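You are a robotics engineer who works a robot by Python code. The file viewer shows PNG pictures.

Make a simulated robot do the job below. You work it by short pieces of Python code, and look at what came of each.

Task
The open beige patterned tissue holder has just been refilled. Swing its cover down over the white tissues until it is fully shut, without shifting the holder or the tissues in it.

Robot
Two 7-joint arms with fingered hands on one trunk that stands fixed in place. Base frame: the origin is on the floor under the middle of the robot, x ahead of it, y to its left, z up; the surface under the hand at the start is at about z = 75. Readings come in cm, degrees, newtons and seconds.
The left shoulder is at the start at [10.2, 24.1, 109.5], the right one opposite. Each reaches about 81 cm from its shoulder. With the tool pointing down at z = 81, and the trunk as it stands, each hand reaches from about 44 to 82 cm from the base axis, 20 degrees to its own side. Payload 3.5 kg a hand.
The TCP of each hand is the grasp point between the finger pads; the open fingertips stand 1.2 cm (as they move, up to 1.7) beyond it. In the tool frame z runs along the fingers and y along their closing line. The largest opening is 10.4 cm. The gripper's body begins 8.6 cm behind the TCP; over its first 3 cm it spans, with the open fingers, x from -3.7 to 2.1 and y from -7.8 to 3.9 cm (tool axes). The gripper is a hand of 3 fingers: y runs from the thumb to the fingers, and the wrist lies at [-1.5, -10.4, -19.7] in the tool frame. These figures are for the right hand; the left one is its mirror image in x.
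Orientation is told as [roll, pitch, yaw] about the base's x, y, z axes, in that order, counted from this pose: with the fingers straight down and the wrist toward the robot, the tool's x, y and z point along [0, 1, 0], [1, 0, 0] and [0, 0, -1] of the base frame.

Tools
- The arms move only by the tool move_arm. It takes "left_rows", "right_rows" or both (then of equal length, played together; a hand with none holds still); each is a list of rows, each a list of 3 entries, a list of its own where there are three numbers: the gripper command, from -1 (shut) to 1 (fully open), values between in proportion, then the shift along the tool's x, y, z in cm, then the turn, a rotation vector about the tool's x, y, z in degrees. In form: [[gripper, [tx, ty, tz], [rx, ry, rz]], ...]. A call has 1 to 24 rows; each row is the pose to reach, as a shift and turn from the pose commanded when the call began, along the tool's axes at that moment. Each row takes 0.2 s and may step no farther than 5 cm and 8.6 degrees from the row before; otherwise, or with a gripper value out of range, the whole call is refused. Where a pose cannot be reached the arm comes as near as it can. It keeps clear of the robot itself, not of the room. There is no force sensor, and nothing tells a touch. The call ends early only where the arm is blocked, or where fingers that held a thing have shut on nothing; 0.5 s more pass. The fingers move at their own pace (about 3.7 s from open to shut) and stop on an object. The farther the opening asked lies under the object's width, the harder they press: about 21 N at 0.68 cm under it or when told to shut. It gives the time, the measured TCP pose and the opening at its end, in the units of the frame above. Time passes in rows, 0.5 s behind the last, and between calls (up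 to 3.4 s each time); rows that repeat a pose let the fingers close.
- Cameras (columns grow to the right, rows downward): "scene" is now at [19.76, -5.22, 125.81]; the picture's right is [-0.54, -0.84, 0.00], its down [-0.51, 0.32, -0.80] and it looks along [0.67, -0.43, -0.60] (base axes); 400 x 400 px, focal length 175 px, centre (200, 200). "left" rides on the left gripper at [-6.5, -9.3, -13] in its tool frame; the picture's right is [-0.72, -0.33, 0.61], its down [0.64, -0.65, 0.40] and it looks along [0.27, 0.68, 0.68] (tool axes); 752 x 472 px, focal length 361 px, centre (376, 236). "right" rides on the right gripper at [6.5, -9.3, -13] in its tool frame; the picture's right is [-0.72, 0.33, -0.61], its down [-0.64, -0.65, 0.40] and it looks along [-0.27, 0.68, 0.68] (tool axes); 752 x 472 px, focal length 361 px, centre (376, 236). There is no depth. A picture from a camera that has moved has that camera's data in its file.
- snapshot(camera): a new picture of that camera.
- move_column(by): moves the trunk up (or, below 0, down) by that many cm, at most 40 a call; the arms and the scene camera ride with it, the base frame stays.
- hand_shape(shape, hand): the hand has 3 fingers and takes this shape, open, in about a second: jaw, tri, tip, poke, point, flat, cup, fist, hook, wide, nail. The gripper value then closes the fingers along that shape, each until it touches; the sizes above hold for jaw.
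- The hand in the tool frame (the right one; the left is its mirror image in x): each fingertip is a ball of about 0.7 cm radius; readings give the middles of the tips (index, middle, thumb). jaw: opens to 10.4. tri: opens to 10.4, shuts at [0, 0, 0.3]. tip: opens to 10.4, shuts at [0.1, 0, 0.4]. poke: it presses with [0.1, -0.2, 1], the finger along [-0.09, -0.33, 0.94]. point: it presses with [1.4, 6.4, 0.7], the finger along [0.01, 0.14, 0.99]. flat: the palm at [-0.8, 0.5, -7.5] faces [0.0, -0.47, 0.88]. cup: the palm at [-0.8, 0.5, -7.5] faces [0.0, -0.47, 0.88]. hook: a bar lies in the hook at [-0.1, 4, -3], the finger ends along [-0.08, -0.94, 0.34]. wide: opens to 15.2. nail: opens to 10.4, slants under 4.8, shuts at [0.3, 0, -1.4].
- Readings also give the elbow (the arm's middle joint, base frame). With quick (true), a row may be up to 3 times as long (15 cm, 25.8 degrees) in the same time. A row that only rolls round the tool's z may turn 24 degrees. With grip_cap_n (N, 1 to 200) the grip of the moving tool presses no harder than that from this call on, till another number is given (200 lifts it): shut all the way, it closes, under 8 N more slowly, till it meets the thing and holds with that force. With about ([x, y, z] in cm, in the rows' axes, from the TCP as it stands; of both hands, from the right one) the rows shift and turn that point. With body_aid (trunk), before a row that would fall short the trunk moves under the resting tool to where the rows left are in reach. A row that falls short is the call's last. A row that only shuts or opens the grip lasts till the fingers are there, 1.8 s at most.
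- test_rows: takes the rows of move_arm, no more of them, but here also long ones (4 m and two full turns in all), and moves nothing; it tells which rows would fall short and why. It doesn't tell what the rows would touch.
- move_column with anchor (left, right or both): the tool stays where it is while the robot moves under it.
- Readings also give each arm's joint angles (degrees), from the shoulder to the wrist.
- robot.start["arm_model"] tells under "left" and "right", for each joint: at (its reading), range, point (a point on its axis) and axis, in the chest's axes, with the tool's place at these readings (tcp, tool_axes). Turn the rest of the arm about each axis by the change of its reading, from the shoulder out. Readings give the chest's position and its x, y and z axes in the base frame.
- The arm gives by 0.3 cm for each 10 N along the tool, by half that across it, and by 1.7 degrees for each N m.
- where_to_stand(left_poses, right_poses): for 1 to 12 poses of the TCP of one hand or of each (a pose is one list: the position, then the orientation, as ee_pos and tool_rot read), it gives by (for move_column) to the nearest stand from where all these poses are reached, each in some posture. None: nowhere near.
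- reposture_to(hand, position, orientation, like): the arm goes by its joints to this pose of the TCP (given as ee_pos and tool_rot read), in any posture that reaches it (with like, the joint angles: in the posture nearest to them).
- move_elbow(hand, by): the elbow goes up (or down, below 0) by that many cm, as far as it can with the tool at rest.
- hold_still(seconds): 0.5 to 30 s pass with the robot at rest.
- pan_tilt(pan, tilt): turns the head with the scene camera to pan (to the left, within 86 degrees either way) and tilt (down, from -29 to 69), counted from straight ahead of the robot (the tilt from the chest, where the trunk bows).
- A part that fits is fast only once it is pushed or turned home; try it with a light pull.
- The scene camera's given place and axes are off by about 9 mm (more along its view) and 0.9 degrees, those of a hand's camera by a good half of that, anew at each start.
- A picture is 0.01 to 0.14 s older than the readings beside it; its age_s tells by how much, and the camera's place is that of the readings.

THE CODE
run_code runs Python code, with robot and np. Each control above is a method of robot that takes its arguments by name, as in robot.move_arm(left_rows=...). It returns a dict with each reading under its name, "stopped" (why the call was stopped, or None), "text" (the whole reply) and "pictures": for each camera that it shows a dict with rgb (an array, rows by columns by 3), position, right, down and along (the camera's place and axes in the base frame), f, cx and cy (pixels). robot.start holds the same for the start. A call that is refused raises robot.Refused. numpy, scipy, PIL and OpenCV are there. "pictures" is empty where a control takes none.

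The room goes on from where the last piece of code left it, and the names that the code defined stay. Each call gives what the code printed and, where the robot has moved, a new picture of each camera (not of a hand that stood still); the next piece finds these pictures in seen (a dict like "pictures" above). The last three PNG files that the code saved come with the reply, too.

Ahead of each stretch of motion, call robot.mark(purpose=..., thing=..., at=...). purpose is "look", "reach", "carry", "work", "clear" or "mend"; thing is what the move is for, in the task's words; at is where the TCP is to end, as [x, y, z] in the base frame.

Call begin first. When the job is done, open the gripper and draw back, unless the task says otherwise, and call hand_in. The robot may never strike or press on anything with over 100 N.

Request:
begin()

```text
The code runs in /workdir/runs/start0.
clock: 0.0
left_ee_pos: [56.62, 3.38, 98.22]
left_tool_rot: [0.0, -0.1, 0.2]
left_width: 10.38
left_shape: jaw
left_fingertips: [[-0.57, 5.74, 0.34], [1.12, 5.85, 0.35], [-0.04, -5.94, 0.17]]
left_joint angles: [82.3, 7.1, -48.0, 100.1, 30.9, -114.9, 55.5]
left_elbow: [39.2, 25.49, 100.84]
right_ee_pos: [41.63, -39.34, 108.18]
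right_tool_rot: [0.0, 0.1, 0.0]
right_width: 10.34
right_shape: jaw
right_fingertips: [[0.57, 5.82, 0.31], [-1.13, 5.89, 0.42], [-0.02, -5.94, 0.16]]
right_joint angles: [42.5, 122.2, -8.8, 123.5, 110.2, -59.5, 27.6]
right_elbow: [4.88, -49.84, 124.69]
trunk travel left (down, up): [-19.4, 56.0]
chest position: [8.26, -0.03, 110.04]
chest axes: [[0.9737, 0.0002, -0.2279], [-0.0002, 1.0, 0.0], [0.2279, 0.0, 0.9737]]
head pan, tilt: [-32.6, 37.0]
at 0 s; pictures: scene, right, left
```

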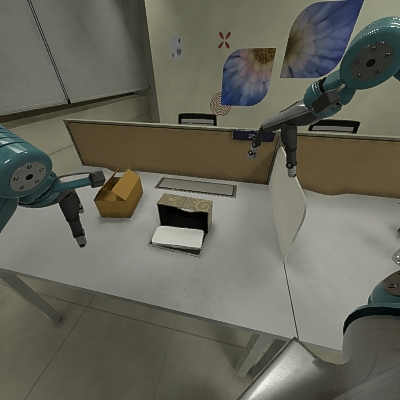

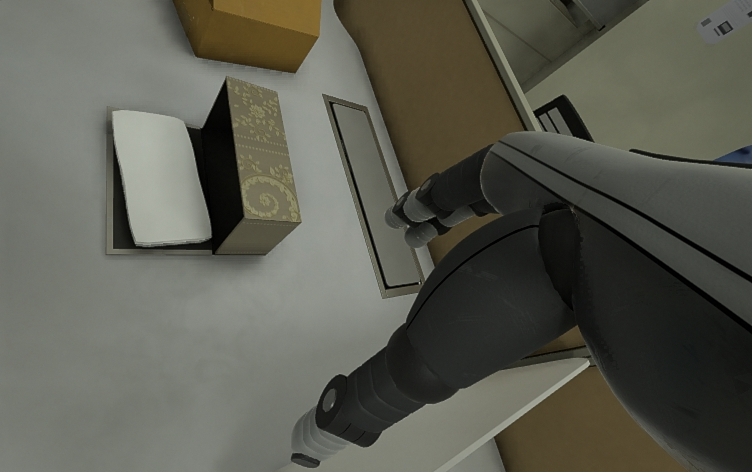

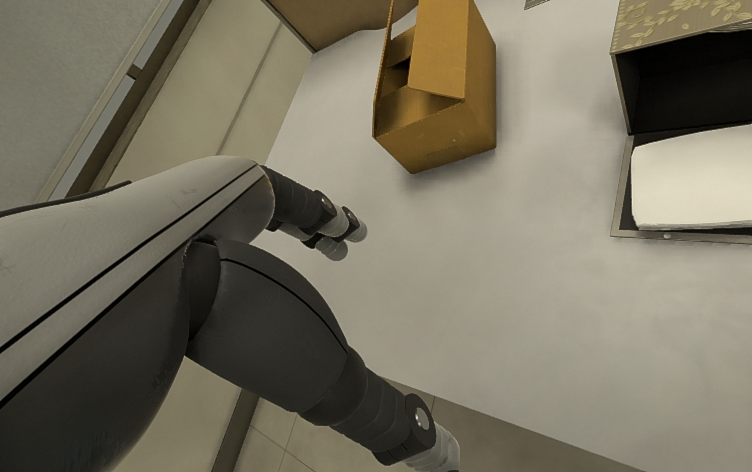

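```python
from PIL import Image
import json
P=robot.start['pictures']
for k,p in P.items():
    print(k,{a:(np.round(b,4).tolist() if a!='rgb' else b.shape) for a,b in p.items()})
print({k:v for k,v in robot.start.items() if k not in('pictures','text')})
def crop(p,box,s,name):
    im=Image.fromarray(p['rgb']).crop(box); im=im.resize((im.width*s,im.height*s),Image.BICUBIC); im.save(name)
crop(P['scene'],(130,170,240,270),9,'s.png')
crop(P['right'],(90,60,320,280),4,'r.png')
crop(P['left'],(580,0,752,260),4,'l.png')
```

```text
scene {'position': [19.76, -5.22, 125.81], 'right': [-0.538, -0.843, 0.0], 'down': [-0.5069, 0.3235, -0.799], 'along': [0.6735, -0.4298, -0.6014], 'f': 175.3, 'cx': 200.0, 'cy': 200.0, 'age_s': 0.114, 'rgb': (400, 400, 3)}
right {'position': [32.37, -32.95, 121.14], 'right': [0.3263, -0.7193, 0.6133], 'down': [-0.6544, -0.6402, -0.4026], 'along': [0.6822, -0.2699, -0.6795], 'f': 360.8, 'cx': 376.0, 'cy': 236.0, 'age_s': 0.108, 'rgb': (472, 752, 3)}
left {'position': [47.23, -3.27, 111.19], 'right': [-0.3256, -0.7183, -0.6148], 'down': [-0.6535, 0.6409, -0.4027], 'along': [0.6833, 0.2706, -0.6781], 'f': 360.8, 'cx': 376.0, 'cy': 236.0, 'age_s': 0.096, 'rgb': (472, 752, 3)}
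{'stopped': None, 'clock': 0.0, 'left_ee_pos': [56.62, 3.38, 98.22], 'left_tool_rot': [0.0, -0.1, 0.2], 'left_width': 10.38, 'left_shape': 'jaw', 'left_fingertips': [[-0.57, 5.74, 0.34], [1.12, 5.85, 0.35], [-0.04, -5.94, 0.17]], 'left_joint angles': [82.3, 7.1, -48.0, 100.1, 30.9, -114.9, 55.5], 'left_elbow': [39.2, 25.49, 100.84], 'right_ee_pos': [41.63, -39.34, 108.18], 'right_tool_rot': [0.0, 0.1, 0.0], 'right_width': 10.34, 'right_shape': 'jaw', 'right_fingertips': [[0.57, 5.82, 0.31], [-1.13, 5.89, 0.42], [-0.02, -5.94, 0.16]], 'right_joint angles': [42.5, 122.2, -8.8, 123.5, 110.2, -59.5, 27.6], 'right_elbow': [4.88, -49.84, 124.69], 'trunk travel left (down, up)': [-19.4, 56.0], 'chest position': [8.26, -0.03, 110.04], 'chest axes': [[0.9737, 0.0002, -0.2279], [-0.0002, 1.0, 0.0], [0.2279, 0.0, 0.9737]], 'head pan, tilt': [-32.6, 37.0], 'arm_model': {'left': {'at': [82.3, 7.09, -48.0, 100.08, 30.85, -114.94, 55.54], 'range': [[-66.0, 170.0], [-23.0, 147.0], [-147.0, 147.0], [2.0, 144.0], [-164.0, 164.0], [-115.0, 115.0], [-172.0, 172.0]], 'point': [[2.0, 17.35, 0.0], [2.0, 24.05, 0.0], [10.9, 25.17, -1.2], [32.18, 25.66, -2.14], [35.1, 18.97, 3.73], [35.21, 4.82, 16.3], [39.43, 4.82, 12.78]], 'axis': [[0.0, -1.0, 0.0], [0.1339, 0.0, 0.991], [-0.9834, -0.1235, 0.1329], [-0.0177, -0.664, -0.7475], [-0.0056, 0.7477, -0.664], [-0.5279, -0.5662, -0.6331], [-0.7677, -0.0007, 0.6408]], 'slides': [False, False, False, False, False, False, False], 'tcp': [49.87, 3.32, -0.53], 'tool_axes': [[-0.0008, 1.0, 0.0], [0.9738, 0.0008, 0.2275], [0.2275, 0.0002, -0.9738]]}, 'right': {'at': [42.55, 122.21, -8.78, 123.47, 110.19, -59.5, 27.61], 'range': [[-66.0, 170.0], [-23.0, 147.0], [-147.0, 147.0], [2.0, 144.0], [-164.0, 164.0], [-115.0, 115.0], [-172.0, 172.0]], 'point': [[2.0,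 -17.35, 0.0], [2.0, -24.05, 0.0], [-1.26, -31.71, 3.55], [-6.53, -49.81, 13.49], [1.73, -48.41, 17.67], [18.37, -40.86, 22.62], [22.6, -40.86, 19.09]], 'axis': [[0.0, -1.0, 0.0], [-0.7367, 0.0, -0.6762], [-0.3604, -0.8461, 0.3927], [-0.4529, 0.5267, 0.7193], [0.879, 0.3988, 0.2615], [0.2963, -0.8864, 0.3558], [0.768, -0.0003, -0.6404]], 'slides': [False, False, False, False, False, False, False], 'tcp': [33.04, -39.35, 5.79], 'tool_axes': [[0.0006, 1.0, 0.0002], [0.9737, -0.0006, 0.228], [0.228, 0.0001, -0.9737]]}}}
at 0 s; pictures: s.png, r.png, l.png
```

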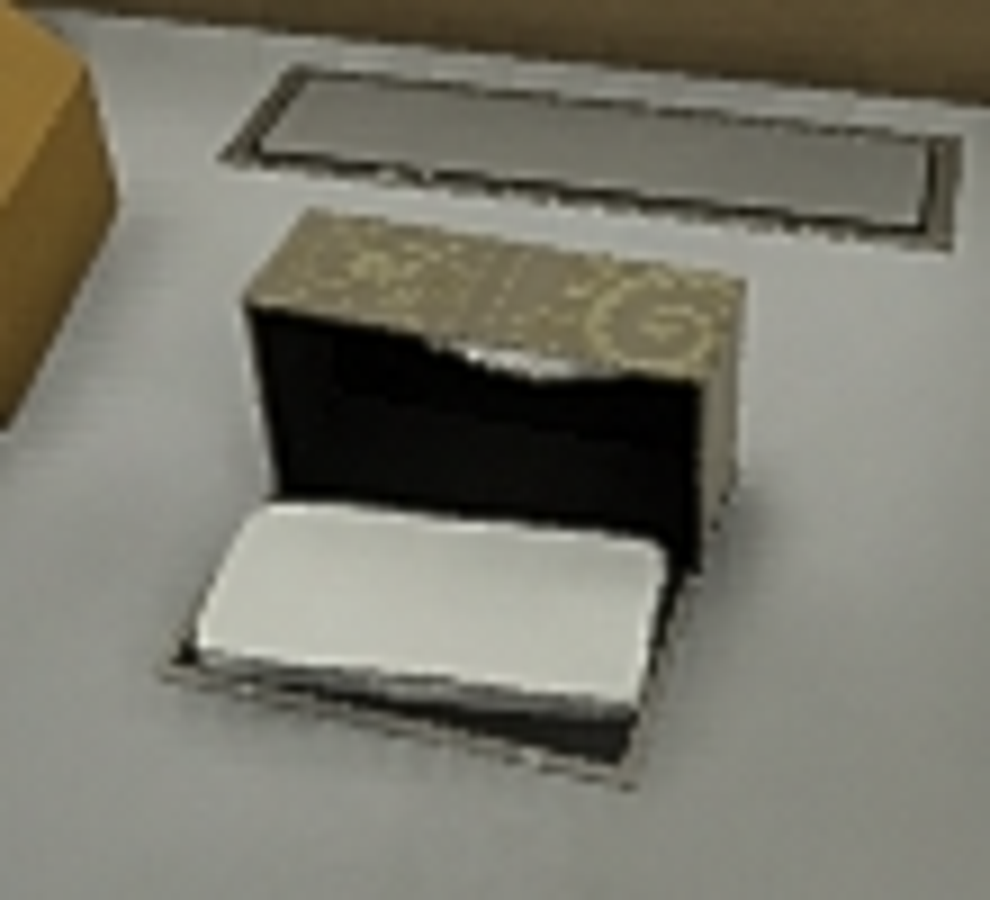

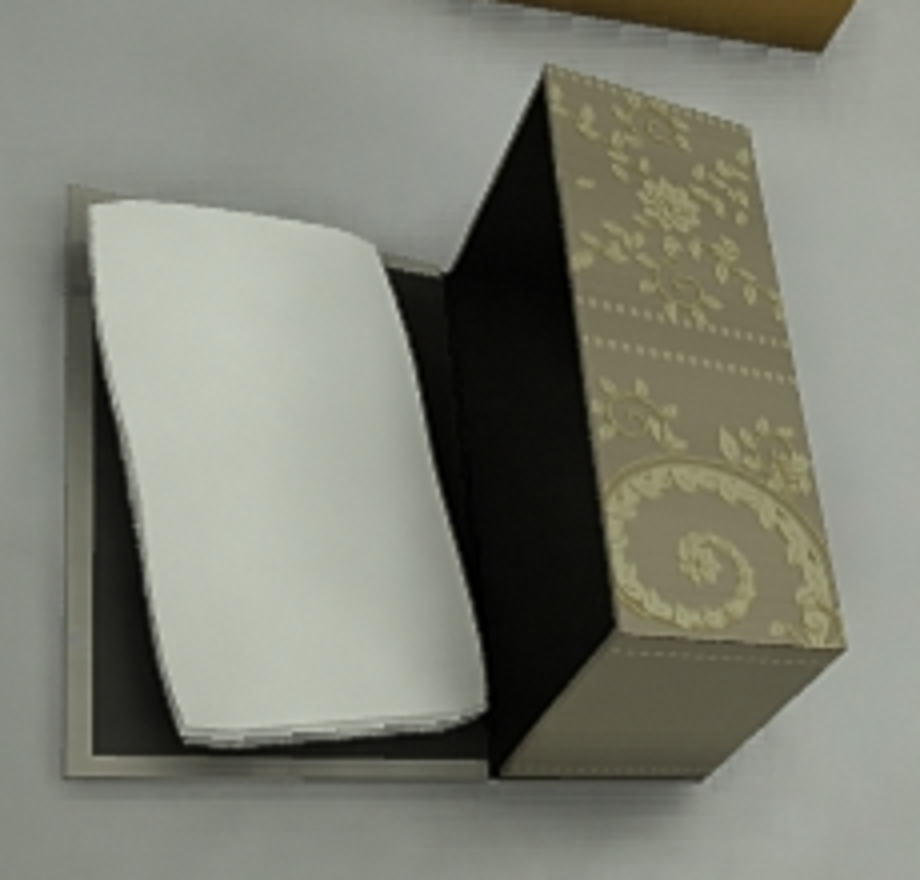

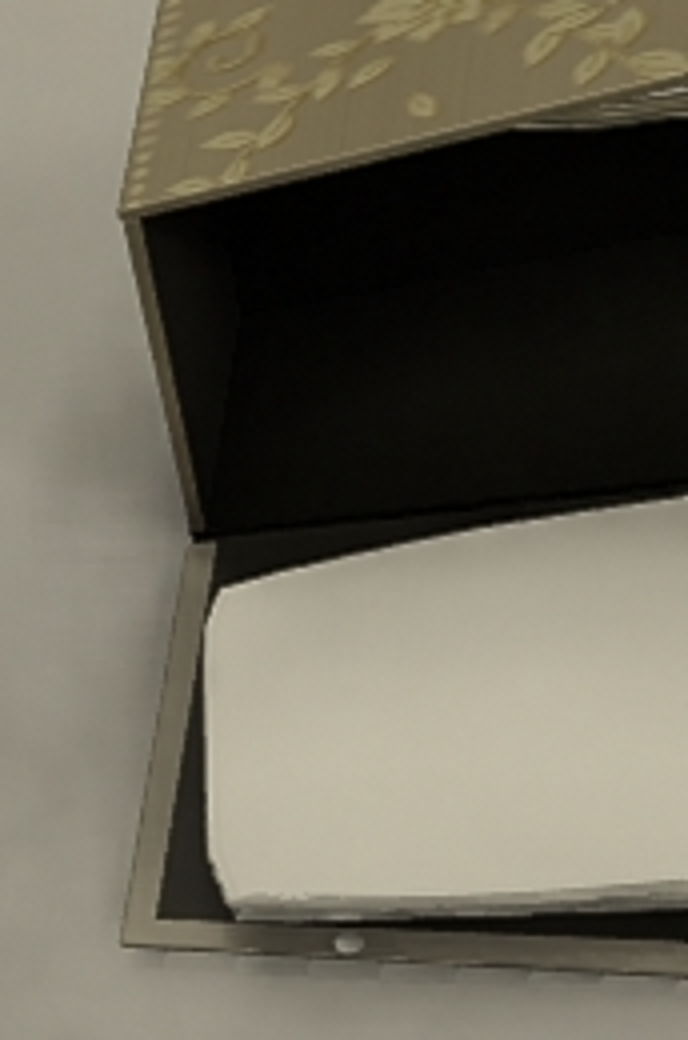

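```python
def ray(p,u,v):
    d=np.array(p['along'])+np.array(p['right'])*(u-p['cx'])/p['f']+np.array(p['down'])*(v-p['cy'])/p['f']
    return np.array(p['position'],float),d/np.linalg.norm(d)
def proj(p,X):
    d=np.array(X)-np.array(p['position']); z=d@np.array(p['along'])
    return np.array([p['cx']+p['f']*(d@np.array(p['right']))/z,p['cy']+p['f']*(d@np.array(p['down']))/z])
def tri(rs):
    A=np.zeros((3,3));b=np.zeros(3)
    for o,d in rs:
        M=np.eye(3)-np.outer(d,d);A+=M;b+=M@o
    X=np.linalg.solve(A,b)
    return X,[np.linalg.norm(np.cross(X-o,d)) for o,d in rs]
def onz(p,u,v,z):
    o,d=ray(p,u,v);return o+d*(z-o[2])/d[2]
R_=lambda x,y:(90+x/4,60+y/4); L_=lambda x,y:(580+x/4,y/4); S_=lambda x,y:(130+x/9,170+y/9)
obs={'bfl':{'right':R_(68,184),'left':L_(121,944),'scene':S_(158,675)},
'bfr':{'right':R_(63,778),'scene':S_(634,790)},
'hr':{'right':R_(495,779),'scene':S_(700,574)},
'hl':{'right':R_(447,272),'left':L_(192,538)},
'ml':{'right':R_(546,64),'left':L_(120,213),'scene':S_(243,300)},
'mr':{'right':R_(617,630),'scene':S_(705,378)},
'tl':{'right':R_(750,128),'scene':S_(308,210)},
'tr':{'right':R_(846,650),'scene':S_(748,277)}}
for k,o in obs.items():
    X,e=tri([ray(P[c],*uv) for c,uv in o.items()]);print(k,X.round(2),np.round(e,2),[onz(P[c],*uv,75.5).round(1) for c,uv in o.items()] if k[0] in 'bh' else '')
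print(onz(P['right'],*R_(703,779),75.5))
```

```text
bfl [ 62.88 -10.37  76.13] [0.1  0.75 0.68] [array([ 63.4, -10.1,  75.5]), array([62.9, -9.8, 75.5]), array([ 63.7, -11.1,  75.5])]
bfr [ 48.16 -23.77  76.65] [0.29 0.29] [array([ 48.3, -23.7,  75.5]), array([ 49.1, -24.1,  75.5])]
hr [ 55.82 -31.92  76.04] [0.27 0.27] [array([ 55.8, -32. ,  75.5]), array([ 56.5, -32.2,  75.5])]
hl [ 70.9  -18.41  74.95] [0.3 0.3] [array([ 70.8, -18.6,  75.5]), array([ 70.2, -18. ,  75.5])]
ml [ 70.67 -18.68  86.23] [0.28 0.51 0.43] 
mr [ 55.94 -31.87  86.72] [0.27 0.27] 
tl [ 75.2  -23.83  86.54] [0.15 0.15] 
tr [ 60.64 -37.2   86.4 ] [0.16 0.16] 
[ 60.56555559 -37.23587845  75.5       ]
at 0 s; pictures: none, as the robot has not moved
```

```python
from scipy.optimize import least_squares
from scipy.spatial.transform import Rotation as Rot
def frame(m):
    a=np.array([np.cos(m[3]),np.sin(m[3]),0]); b=np.array([np.sin(m[3]),-np.cos(m[3]),0]); return np.array(m[:3]),a,b,np.array([0,0,1.])
def pts(m,th=None):
    C,a,b,u=frame(m);W,D,H=m[4:7]; th=m[7] if th is None else th
    eh=b*np.cos(th)+u*np.sin(th); ed=-b*np.sin(th)+u*np.cos(th); o={}
    for s,n in((1,'l'),(-1,'r')):
        c=C+a*s*W/2
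        o['bf'+n]=c-b*D;o['h'+n]=c;o['m'+n]=c+ed*D;o['t'+n]=c+ed*D+eh*H;o['k'+n]=c+eh*H
    return o
def pert(p,e):
    q=dict(p);M=np.array([p['right'],p['down'],p['along']]).T
    q['position']=np.array(p['position'])+M@e[:3];M2=M@Rot.from_rotvec(e[3:]).as_matrix()
    q['right'],q['down'],q['along']=M2.T;return q
obs['kr']={'right':R_(703,779)}
cams=['right','left','scene'];sig={'right':(.3,.3),'left':(.3,.3),'scene':(.55,.55)}
def res(x):
    m=x[:8];Q=pts(m);r=[]
    for i,c in enumerate(cams):
        e=x[8+6*i:14+6*i];q=pert(P[c],e)
        r+=list(e[:3]/sig[c][0])+list(np.degrees(e[3:])/sig[c][1])
        for k,o in obs.items():
            if c in o:r+=list((proj(q,Q[k])-o[c])/0.6)
    r.append((m[2]-75.5)/0.7)
    return np.array(r)
s=least_squares(res,np.r_[63.3,-25.2,75.5,.73,20.2,11.2,7.1,0,np.zeros(18)])
m=s.x[:8];print(m.round(2),np.degrees(m[[3,7]]),s.cost,np.sqrt(np.diag(np.linalg.inv(s.jac.T@s.jac)))[:8].round(2))
PC={c:pert(P[c],s.x[8+6*i:14+6*i]) for i,c in enumerate(cams)}
C,a,b,u=frame(m)
loc=lambda X:np.array([(X-C)@a,(X-C)@b,(X-C)@u])
def onplane(p,uv,X0,n):
    o,d=ray(p,*uv);return o+d*((X0-o)@n)/(d@n)
print('slot',[loc(onplane(PC['scene'],S_(*q),C+b*6.8,b)).round(1) for q in[(425,345),(540,380),(620,375)]],[loc(onplane(PC['left'],L_(*q),C+b*6.8,b)).round(1) for q in[(510,128),(600,130),(686,117)]])
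print('tissue',[loc(onz(PC['right'],*R_(*q),m[2])).round(1) for q in[(185,745),(488,712)]],loc(onz(PC['left'],*L_(235,920),m[2])).round(1),loc(tri([ray(PC['right'],*R_(90,205)),ray(PC['left'],*L_(228,900))])[0]).round(1),loc(tri([ray(PC['right'],*R_(375,245)),ray(PC['left'],*L_(220,590))])[0]).round(1))
crop(P['right'],(260,120,620,472),3,'r.png');crop(P['scene'],(0,140,130,270),7,'s.png');crop(P['scene'],(220,60,370,200),7,'s2.png')
```

```text
[ 6.308e+01 -2.535e+01  7.533e+01  7.300e-01  1.991e+01  1.108e+01
  6.960e+00  1.000e-02] [41.74414306  0.36426471] 19.144459426941367 [0.36 0.28 0.46 0.   0.2  0.13 0.09 0.01]
slot [array([5.1, 6.8, 4. ]), array([-0.5,  6.8,  3.2]), array([-4.4,  6.8,  4.4])] [array([4.6, 6.8, 4.3]), array([3.1, 6.8, 3.7]), array([1.9, 6.8, 3.5])]
tissue [array([-9. , -8.3,  0. ]), array([-7.6,  0.1,  0. ])] [  7.9 -10.4   0. ] [  7.8 -10.8   2. ] [ 8.9 -2.9  1.9]
at 0 s; pictures: r.png, s.png, s2.png
```

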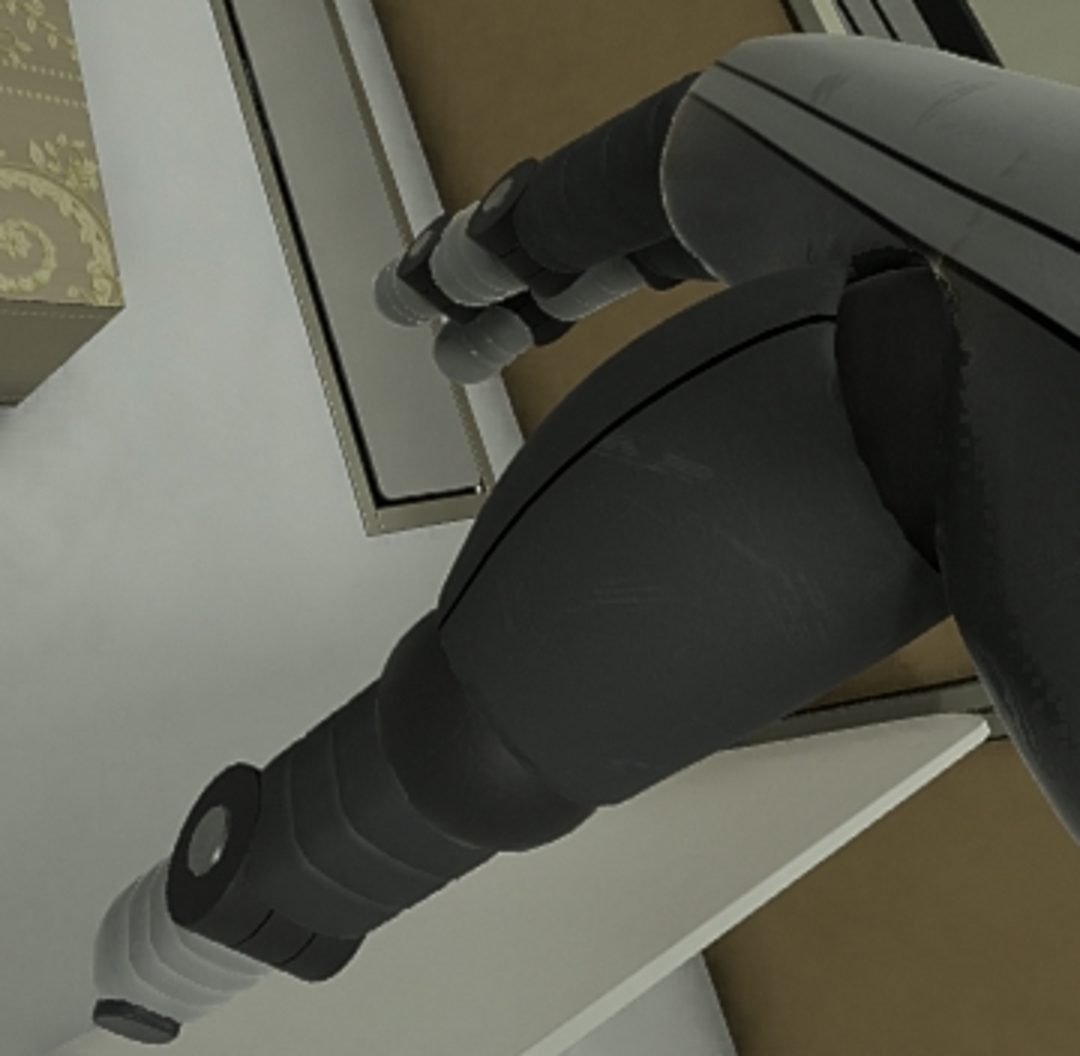

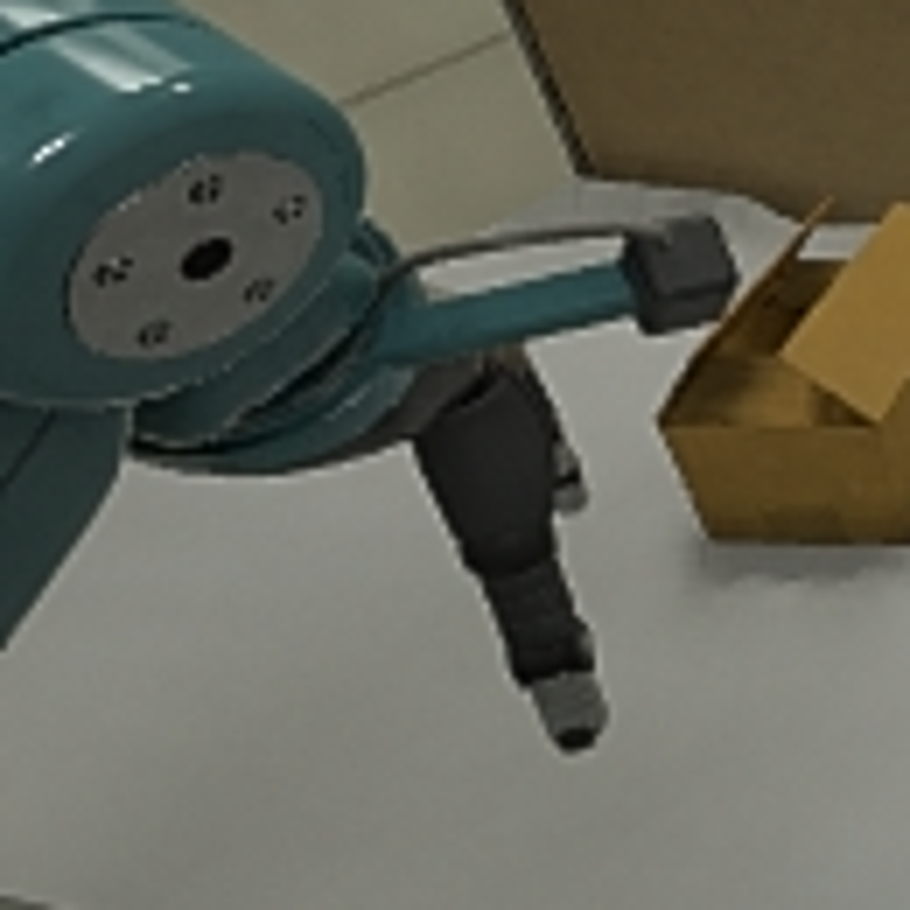

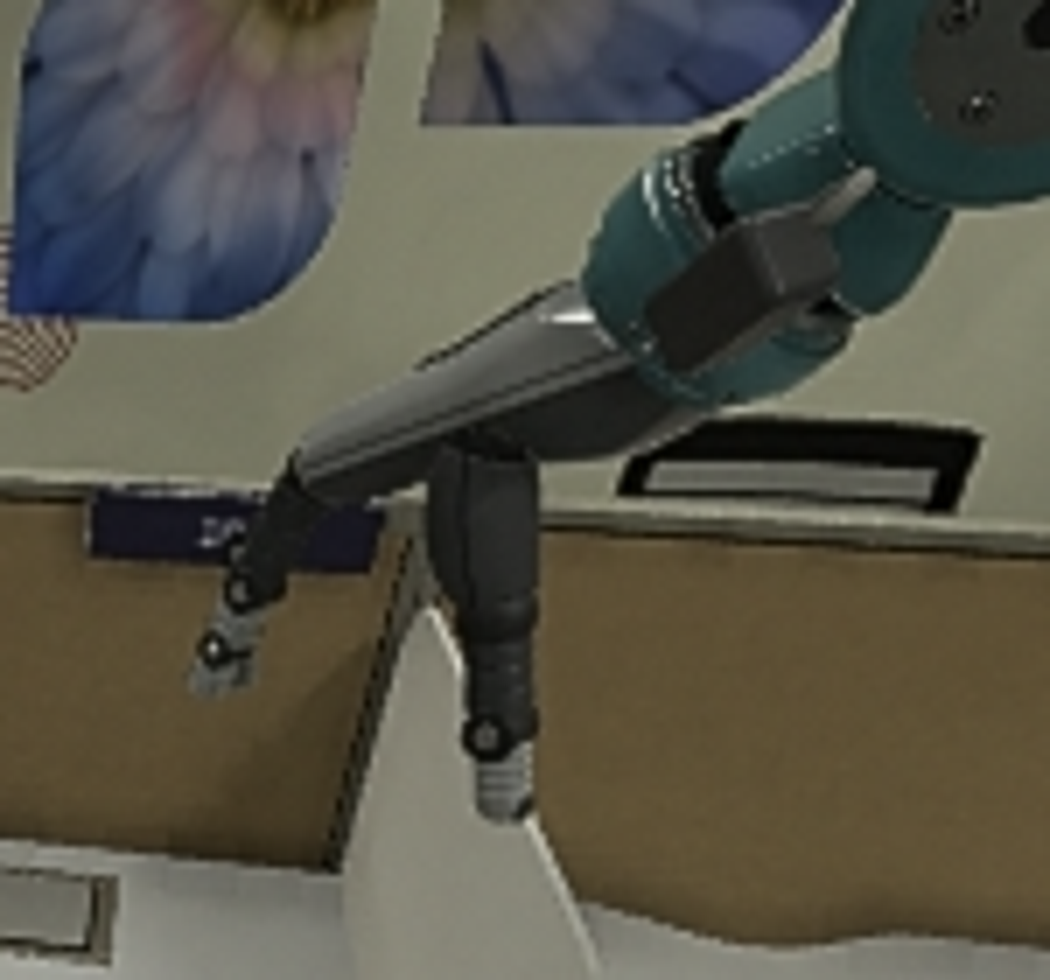

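```python
R0=np.array([[0,1,0],[1,0,0],[0,0,-1.]]).T
def Rof(rpy): return Rot.from_euler('xyz',rpy,degrees=True).as_matrix()@R0
def rpyof(R): return Rot.from_matrix(R@R0.T).as_euler('xyz',degrees=True)
p0=np.array(robot.start['right_ee_pos']);Rs=Rof(robot.start['right_tool_rot'])
def tl(q,x): return (Rs.T@(onplane(P['right'],(260+q[0]/3,120+q[1]/3),p0+Rs[:,0]*x,Rs[:,0])-p0)).round(1)
print('thumb tip',tl((150,975),0),'IP',tl((208,840),.9),'MCP',tl((480,740),0),'base',tl((870,450),0))
print('index tip',tl((405,292),.6),'DIP',tl((422,250),1.4),'PIP',tl((497,195),1.7),'MCP',tl((680,160),1.2))
for t in robot.start['right_fingertips']: print((proj(P['right'],p0+Rs@t)-(260,120))*3)
def Rtool(al):
    al=np.radians(al);y=b*np.cos(al)+u*np.sin(al);z=b*np.sin(al)-u*np.cos(al);return np.array([np.cross(y,z),y,z]).T
def cov(th,h,d,aa=0):
    th=np.radians(th);return C+a*aa+b*(h*np.cos(th)-d*np.sin(th))+u*(h*np.sin(th)+d*np.cos(th))
def rows(poses,pc,Rc):
    return [[float(g),(Rc.T@(p-pc)).tolist(),np.degrees(Rot.from_matrix(Rc.T@R).as_rotvec()).tolist()] for g,p,R in poses]
F=np.array([-.25,5.85,.35])
path=[(1,cov(0,8.7,17)-Rtool(0)@F,Rtool(0))]+[(1,cov(t,7.7,9.3)-Rtool(al)@F,Rtool(al)) for t,al in[(0,0),(20,15),(40,30),(60,42),(75,48),(90,50)]]
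print(robot.test_rows(right_rows=rows(path,p0,Rs))['text'])
for g,p,R in path: print(p.round(1),rpyof(R).round(0),'wrist',(p+R@[-1.5,-10.4,-19.7]).round(1),'thumb',loc(p+R@[0,-5.94,.16]).round(1))
crop(P['left'],(600,190,690,250),10,'l.png');crop(P['right'],(95,95,175,155),10,'r.png')
```

```text
thumb tip [ 0.  -6.2 -0.1] IP [ 0.9 -5.2 -1.9] MCP [ 0.  -4.  -4.8] base [ 0.  -1.9 -9. ]
index tip [0.6 6.2 0.2] DIP [ 1.4  5.3 -1.5] PIP [ 1.7  4.5 -3.9] MCP [ 1.2  3.  -7.2]
[397.86625039 306.76901197]
[455.92550979 362.70334073]
[151.18004423 952.77119573]
right hand would fall short: row 2, 3, 4, 5, 6, 7 (row 2: joint 1, 2 at its end (1 is at the shoulder); short by 1.0 cm and 0.0 degrees; another posture of the arm reaches the last pose; with body_aid the robot looks for a place from which the rows are in reach)
right fingertips at the last pose, as now bent (base frame): [[57.6, -17.8, 83.0], [56.4, -19.1, 83.0], [52.1, -12.5, 74.1]]
[ 65.2 -27.3  92.7] [  0.   0. -48.] wrist [ 57.1 -20.5 112.4] thumb [ 0.2 -3.1 17.2]
[ 64.5 -26.6  85. ] [  0.   0. -48.] wrist [ 56.5 -19.8 104.7] thumb [ 0.3 -4.1  9.5]
[ 62.1 -23.9  85.5] [  0. -15. -48.] wrist [ 50.9 -13.6 101.9] thumb [ 0.2 -7.4  8.5]
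[ 59.7 -21.2  84.8] [  0. -30. -48.] wrist [46.  -8.1 96.6] thumb [  0.2 -10.4   6.3]
[ 57.4 -18.6  83. ] [ -0. -42. -48.] wrist [42.4 -4.  90.7] thumb [  0.3 -13.1   3.6]
[ 55.8 -16.9  81.1] [ -0. -48. -48.] wrist [40.3 -1.7 86.5] thumb [  0.3 -15.    1.2]
[ 54.4 -15.2  78.8] [  0. -50. -48.] wrist [38.8  0.  83.5] thumb [  0.2 -17.   -1.2]
at 0 s; pictures: scene, l.png, r.png
```

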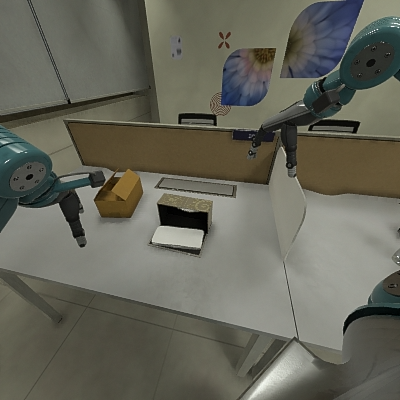

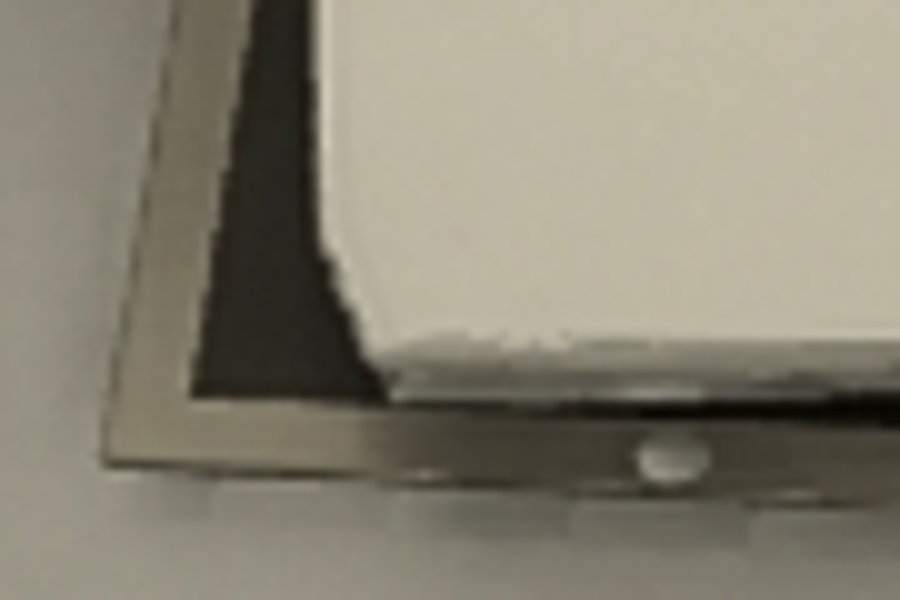

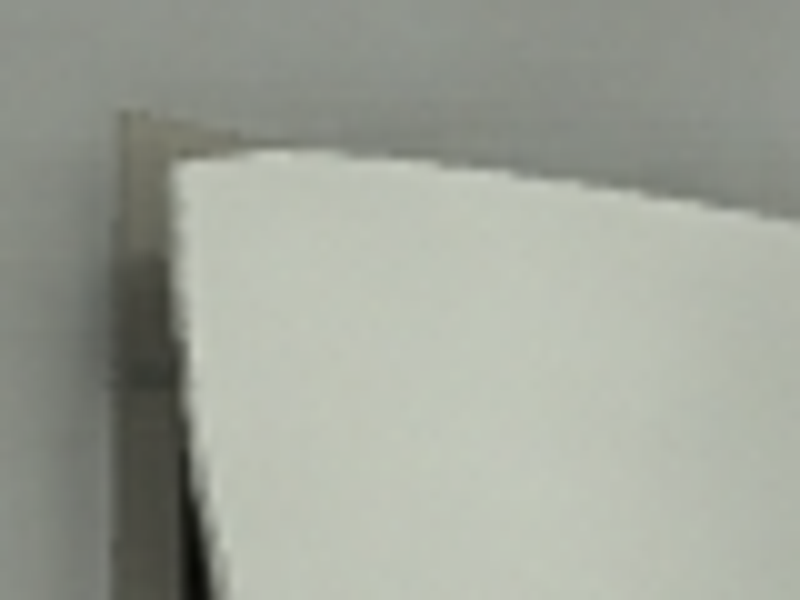

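```python
AM=robot.start['arm_model'];cp=np.array(robot.start['chest position']);cR=np.array(robot.start['chest axes']).T
def fk(q,h='right',full=False):
    M=AM[h];R=np.eye(3);t=np.zeros(3);J=[]
    for i in range(7):
        ax=np.array(M['axis'][i]);ax=ax/np.linalg.norm(ax);pt=np.array(M['point'][i])
        J.append(cp+cR@(R@pt+t))
        Ri=Rot.from_rotvec(ax*np.radians(q[i]-M['at'][i])).as_matrix()
        t=t+R@(pt-Ri@pt);R=R@Ri
    o=(cp+cR@(R@np.array(M['tcp'])+t),cR@R@np.array(M['tool_axes']).T)
    return o+(J,) if full else o
def ik(p,R,q0,h='right',w=.01):
    lo,hi=np.array(AM[h]['range']).T
    def f(q):
        pp,RR=fk(q,h);return np.r_[pp-p,np.degrees(Rot.from_matrix(RR@R.T).as_rotvec())*.5,w*(q-q0)]
    s=least_squares(f,np.clip(q0,lo+.1,hi-.1),bounds=(lo,hi));return s.x,np.linalg.norm(s.fun[:6])
q0=np.array(robot.start['right_joint angles']);print(fk(q0)[0])
for qs in (q0,np.array([70,20,-40,40,0,-60,0.]),np.array([70,20,-40,40,0,60,0.]),np.array([70,20,-40,40,90,-60,0.]),np.array([90,20,-90,40,90,-60,0.])):
    q=qs;print('--')
    for g,p,R in path:
        q,e=ik(p,R,q);print(q.round(0),round(e,2),'elbow',fk(q,full=True)[2][3].round(0))
print(robot.where_to_stand(right_poses=[list(p)+list(rpyof(R)) for g,p,R in path])['text'])
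print(robot.where_to_stand(left_poses=[list(p)+list(rpyof(R)) for g,p,R in path])['text'])
```

```text
[ 41.74501051 -39.35974111 108.09505538]
--
[-57. 147.  65.  84.  71. -82. 100.] 0.17 elbow [ 36. -38. 117.]
[-66. 147.  64.  86.  64. -79. 108.] 0.36 elbow [ 37. -38. 113.]
[-66. 147.  63. 102.  49. -91. 123.] 2.2 elbow [ 37. -38. 113.]
[ -66.  147.   58.  115.   37. -101.  133.] 6.13 elbow [ 37. -38. 113.]
[ -66.  147.   53.  122.   29. -108.  137.] 10.71 elbow [ 37. -39. 113.]
[ -66.  147.   50.  126.   25. -110.  140.] 13.94 elbow [ 37. -39. 113.]
[ -66.  147.   48.  128.   24. -110.  142.] 16.44 elbow [ 37. -39. 113.]
--
[  68.    7.  -15.   84.  -15. -114.   46.] 0.03 elbow [ 36. -27.  95.]
[  58.    7.  -16.   85.  -16. -107.   51.] 0.0 elbow [ 33. -27.  90.]
[  51.    7.  -27.   97.  -28. -107.   57.] 0.01 elbow [ 31. -26.  87.]
[  45.    8.  -40.  101.  -43. -107.   65.] 0.01 elbow [ 28. -26.  85.]
[  41.    7.  -51.   98.  -56. -107.   73.] 0.01 elbow [ 26. -26.  84.]
[  39.    6.  -57.   93.  -63. -108.   79.] 0.0 elbow [ 25. -25.  83.]
[  37.    4.  -60.   89.  -66. -109.   83.] 0.0 elbow [ 24. -24.  83.]
--
[  67.  -10.    5.   84.  -40. -105.   29.] 0.04 elbow [ 36. -19.  94.]
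[ 57. -11.   5.  85. -39. -98.  33.] 0.0 elbow [ 33. -18.  90.]
[ 45. -13.  -8.  97. -49. -93.  39.] 0.01 elbow [ 28. -17.  86.]
[ 34. -11. -21. 101. -62. -88.  51.] 0.01 elbow [ 23. -18.  83.]
[ 28.  -8. -32.  98. -75. -87.  64.] 0.01 elbow [ 20. -18.  82.]
[ 25.  -7. -37.  93. -82. -88.  73.] 0.01 elbow [ 19. -19.  81.]
[ 24.  -8. -40.  89. -86. -90.  79.] 0.0 elbow [ 18. -18.  81.]
--
[  84.   29.  -53.   84.   28. -110.   77.] 0.04 elbow [ 37. -37. 102.]
[  75.   30.  -55.   85.   25. -104.   82.] 0.0 elbow [ 35. -37.  98.]
[  73.   28.  -64.   97.   11. -112.   91.] 0.01 elbow [ 35. -36.  97.]
[  55.   17.  -55.  101.  -27. -115.   77.] 0.05 elbow [ 31. -31.  89.]
[  50.   13.  -62.   98.  -46. -115.   80.] 0.01 elbow [ 29. -28.  86.]
[  46.   10.  -66.   93.  -54. -115.   83.] 0.0 elbow [ 28. -27.  85.]
[  43.    7.  -68.   89.  -58. -115.   87.] 0.0 elbow [ 26. -25.  84.]
--
[105.  36. -88.  83.  55. -96.  93.] 0.05 elbow [ 36. -39. 111.]
[ 98.  35. -91.  85.  50. -91.  99.] 0.0 elbow [ 36. -39. 107.]
[  98.   32.  -97.   97.   37. -103.  113.] 0.01 elbow [ 37. -38. 107.]
[  97.   23. -107.  101.   28. -115.  125.] 0.01 elbow [ 39. -34. 106.]
[ 108.    4. -134.   98.   45. -115.  150.] 0.03 elbow [ 41. -24. 110.]
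[ 106.   -8. -143.   93.   54. -115.  159.] 0.01 elbow [ 40. -18. 109.]
[ 103.  -14. -147.   89.   58. -115.  162.] 0.23 elbow [ 39. -15. 107.]
by: 0.0
by: None
at 0 s; pictures: scene
```

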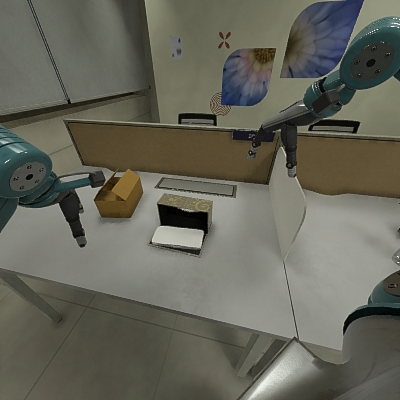

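```python
print('table edge',[onz(PC['scene'],*q,75).round(0) for q in[(0,268),(150,303),(296,340)]],[loc(onz(PC['scene'],*q,75)).round(0) for q in[(0,268),(150,303),(296,340)]])
print('divider foot',[onz(PC['scene'],*q,75).round(0) for q in[(284,262),(269,186)]],[loc(onz(PC['scene'],*q,75)).round(0) for q in[(284,262),(269,186)]])
print('box',[loc(onz(PC['left'],*q,75)).round(0) for q in[(411,174),(496,148)]])
def Rt(al,be=0):
    R=Rtool(al);return R@Rot.from_rotvec([0,np.radians(be),0]).as_matrix()
print(Rt(0,15)[:,2]@a)
T=np.array([0,-5.94,.16])
for be in(0,15,25):
    pa=[(cov(0,8.7,16)-Rt(0,be)@F,Rt(0,be))]+[(cov(t,7.7,9.3)-Rt(al,be)@F,Rt(al,be)) for t,al in[(0,0),(20,15),(45,38)]]+[(cov(t,-.8,10)-Rt(al,be)@T,Rt(al,be)) for t,al in[(60,45),(78,50)]]
    q=np.array([80,30,-45,90,28,-100,70.]);print('be',be)
    for i,(p,R) in enumerate(pa):
        q,e=ik(p,R,q);J=fk(q,full=True)[2];print(q.round(0),round(e,2),'elbow',J[3].round(0),'wrist',J[5].round(0))
        if i==0:qa=q
    print([fk(q0+(qa-q0)*t)[0].round(0).tolist() for t in np.linspace(0,1,9)])
```

```text
table edge [array([81., 33., 75.]), array([44., -5., 75.]), array([ 18., -31.,  75.])] [array([ 52., -32.,  -0.]), array([ -0., -28.,  -0.]), array([-38., -26.,  -0.])]
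divider foot [array([ 32., -46.,  75.]), array([ 66., -79.,  75.])] [array([-37.,  -5.,  -0.]), array([-34.,  42.,  -0.])]
box [array([37., -3., -0.]), array([24.,  0., -0.])]
0.25881904510252074
be 0
[  80.   28.  -49.   84.   24. -111.   75.] 0.0 elbow [ 37. -36. 101.] wrist [ 57. -21. 111.]
[  73.   28.  -51.   85.   21. -105.   79.] 0.0 elbow [ 35. -36.  97.] wrist [ 56. -20. 105.]
[  71.   27.  -60.   97.    7. -113.   88.] 0.01 elbow [ 35. -36.  96.] wrist [ 51. -14. 102.]
[  55.   17.  -61.   99.  -35. -115.   81.] 0.03 elbow [ 31. -30.  88.] wrist [45. -7. 93.]
[  55.   18.  -65.   97.  -40. -114.   84.] 0.0 elbow [ 31. -31.  88.] wrist [44. -7. 91.]
[  52.   16.  -70.   91.  -46. -113.   89.] 0.0 elbow [ 30. -30.  87.] wrist [43. -5. 86.]
[[42.0, -39.0, 108.0], [44.0, -43.0, 106.0], [47.0, -45.0, 103.0], [50.0, -46.0, 99.0], [53.0, -45.0, 95.0], [57.0, -42.0, 92.0], [60.0, -38.0, 91.0], [63.0, -33.0, 90.0], [65.0, -27.0, 92.0]]
be 15
[  72.   34.  -41.   96.   25. -103.   83.] 0.01 elbow [ 34. -39.  98.] wrist [ 53. -24. 110.]
[ 64.  34. -44.  97.  21. -96.  87.] 0.0 elbow [ 32. -40.  95.] wrist [ 53. -23. 104.]
[  62.   33.  -53.  108.    4. -102.   94.] 0.01 elbow [ 31. -39.  93.] wrist [ 47. -17. 101.]
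[  59.   29.  -72.  110.  -25. -110.  100.] 0.01 elbow [ 31. -36.  91.] wrist [ 41. -10.  92.]
[  59.   30.  -76.  107.  -32. -109.  101.] 0.0 elbow [ 30. -37.  91.] wrist [ 41. -11.  90.]
[  57.   27.  -81.  102.  -39. -109.  105.] 0.0 elbow [ 30. -35.  89.] wrist [40. -9. 85.]
[[42.0, -39.0, 108.0], [44.0, -42.0, 106.0], [47.0, -44.0, 103.0], [50.0, -44.0, 100.0], [53.0, -43.0, 97.0], [56.0, -41.0, 94.0], [60.0, -38.0, 92.0], [63.0, -33.0, 91.0], [65.0, -27.0, 92.0]]
be 25
[ 65.  38. -36. 103.  25. -95.  88.] 0.01 elbow [ 31. -41.  96.] wrist [ 51. -26. 109.]
[ 57.  38. -39. 103.  20. -88.  92.] 0.0 elbow [ 29. -41.  93.] wrist [ 50. -25. 102.]
[ 54.  37. -47. 114.   1. -93.  97.] 0.01 elbow [ 28. -40.  91.] wrist [ 45. -20. 100.]
[ 50.  33. -65. 115. -32. -98. 102.] 0.01 elbow [ 27. -38.  89.] wrist [ 39. -13.  91.]
[ 50.  34. -68. 112. -39. -96. 104.] 0.0 elbow [ 27. -39.  89.] wrist [ 39. -14.  89.]
[ 47.  31. -73. 106. -48. -97. 108.] 0.0 elbow [ 26. -37.  88.] wrist [ 38. -12.  84.]
[[42.0, -39.0, 108.0], [44.0, -42.0, 106.0], [47.0, -43.0, 103.0], [50.0, -43.0, 100.0], [53.0, -42.0, 97.0], [56.0, -40.0, 95.0], [60.0, -37.0, 93.0], [63.0, -33.0, 92.0], [65.0, -27.0, 92.0]]
at 0 s; pictures: none, as the robot has not moved
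```

```python
BE=15
Rh=Rt(0,BE);ph=cov(0,8.9,18.5,-2.5)-Rh@F
qa,e=ik(ph,Rh,np.array([72,36,-42,97,28,-103,83.]));print(qa.round(0),e,min(fk(q0+(qa-q0)*t)[0][2] for t in np.linspace(0,1,21)))
robot.mark(purpose='reach',thing='cover of the tissue holder',at=ph.tolist())
r=robot.reposture_to(hand='right',position=ph.tolist(),orientation=rpyof(Rh).tolist(),like=qa.tolist());print(r['text']);print(ph,rpyof(Rh))
```

```text
[  73.   38.  -40.  101.   30. -106.   83.] 0.0017824135290478386 93.58882081707775
clock: 2.8
left_ee_pos: [56.55, 3.35, 98.2]
left_tool_rot: [0.0, -0.1, 0.2]
left_width: 10.38
left_shape: jaw
left_fingertips: [[-0.57, 5.74, 0.34], [1.12, 5.85, 0.35], [-0.04, -5.94, 0.17]]
left_joint angles: [82.3, 7.1, -48.0, 100.1, 30.8, -115.0, 55.5]
left_elbow: [39.2, 25.49, 100.84]
right_ee_pos: [60.65, -34.37, 93.56]
right_tool_rot: [13.9, 3.0, -43.0]
right_width: 10.37
right_shape: jaw
right_fingertips: [[0.57, 5.82, 0.31], [-1.13, 5.89, 0.42], [-0.02, -5.94, 0.16]]
right_joint angles: [71.1, 51.2, -39.2, 103.5, 42.5, -98.1, 77.4]
right_elbow: [28.55, -46.37, 100.58]
trunk travel left (down, up): [-19.4, 56.0]
chest position: [8.17, 0.11, 110.08]
chest axes: [[0.9738, 0.0, -0.2272], [-0.0001, 1.0, -0.0005], [0.2272, 0.0005, 0.9738]]
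head pan, tilt: [-32.6, 37.0]
stopped (right hand): the arm was blocked; the commanded pose is now the measured one
[ 63.35640281 -29.18808652  94.23752799] [ 15.           0.         -48.25585694]
at 3 s; pictures: scene, right
```

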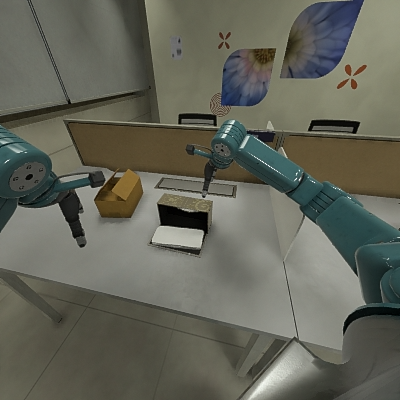

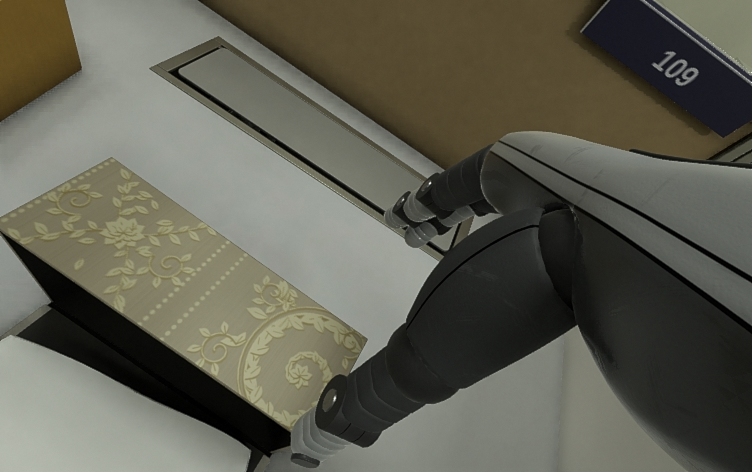

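```python
P1=dict(seen);r1=r
# divider: foot line and top edge
f1=onz(PC['scene'],284,262,75);f2=onz(PC['scene'],269,186,75)
dd=(f2-f1)/np.linalg.norm(f2-f1);nn=np.cross(dd,u)
for q in[(305,203),(303,192),(297,176),(283,148),(305,215),(295,240)]:
    X=onplane(PC['scene'],q,f1,nn);print(q,X.round(0),loc(X).round(0))
X,e=tri([ray(PC['scene'],282,147),ray(PC['right'],588,360)]);print('far top',X,e,loc(X))
print('elbow',loc(np.array(r['right_elbow'])),'planned',loc(fk(qa,full=True)[2][3]))
A=Image.fromarray(np.hstack([P['scene']['rgb'][120:320,240:400],seen['scene']['rgb'][120:320,240:400]]));A.resize((A.width*4,A.height*4),Image.BICUBIC).save('s.png')
A=Image.fromarray(np.hstack([P['scene']['rgb'][180:270,135:225],seen['scene']['rgb'][180:270,135:225]]));A.resize((A.width*7,A.height*7),Image.BICUBIC).save('s2.png')
```

```text
(305, 203) [ 35. -49.  97.] [-37.  -1.  22.]
(303, 192) [ 37. -51.  98.] [-36.   2.  23.]
(297, 176) [ 43. -57.  99.] [-36.  10.  23.]
(283, 148) [ 62. -75.  98.] [-34.  36.  23.]
(305, 215) [ 33. -47.  95.] [-37.  -4.  20.]
(295, 240) [ 32. -46.  86.] [-37.  -5.  11.]
far top [ 66.96180014 -81.95316602  96.1203907 ] [np.float64(0.4312774002516851), np.float64(0.4312774002516904)] [-34.79030132  44.81986114  20.78564151]
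elbow [-39.75885856  -7.30442814  25.24525081] planned [-33.23543869  -8.23300627  23.7391186 ]
at 3 s; pictures: s.png, s2.png
```

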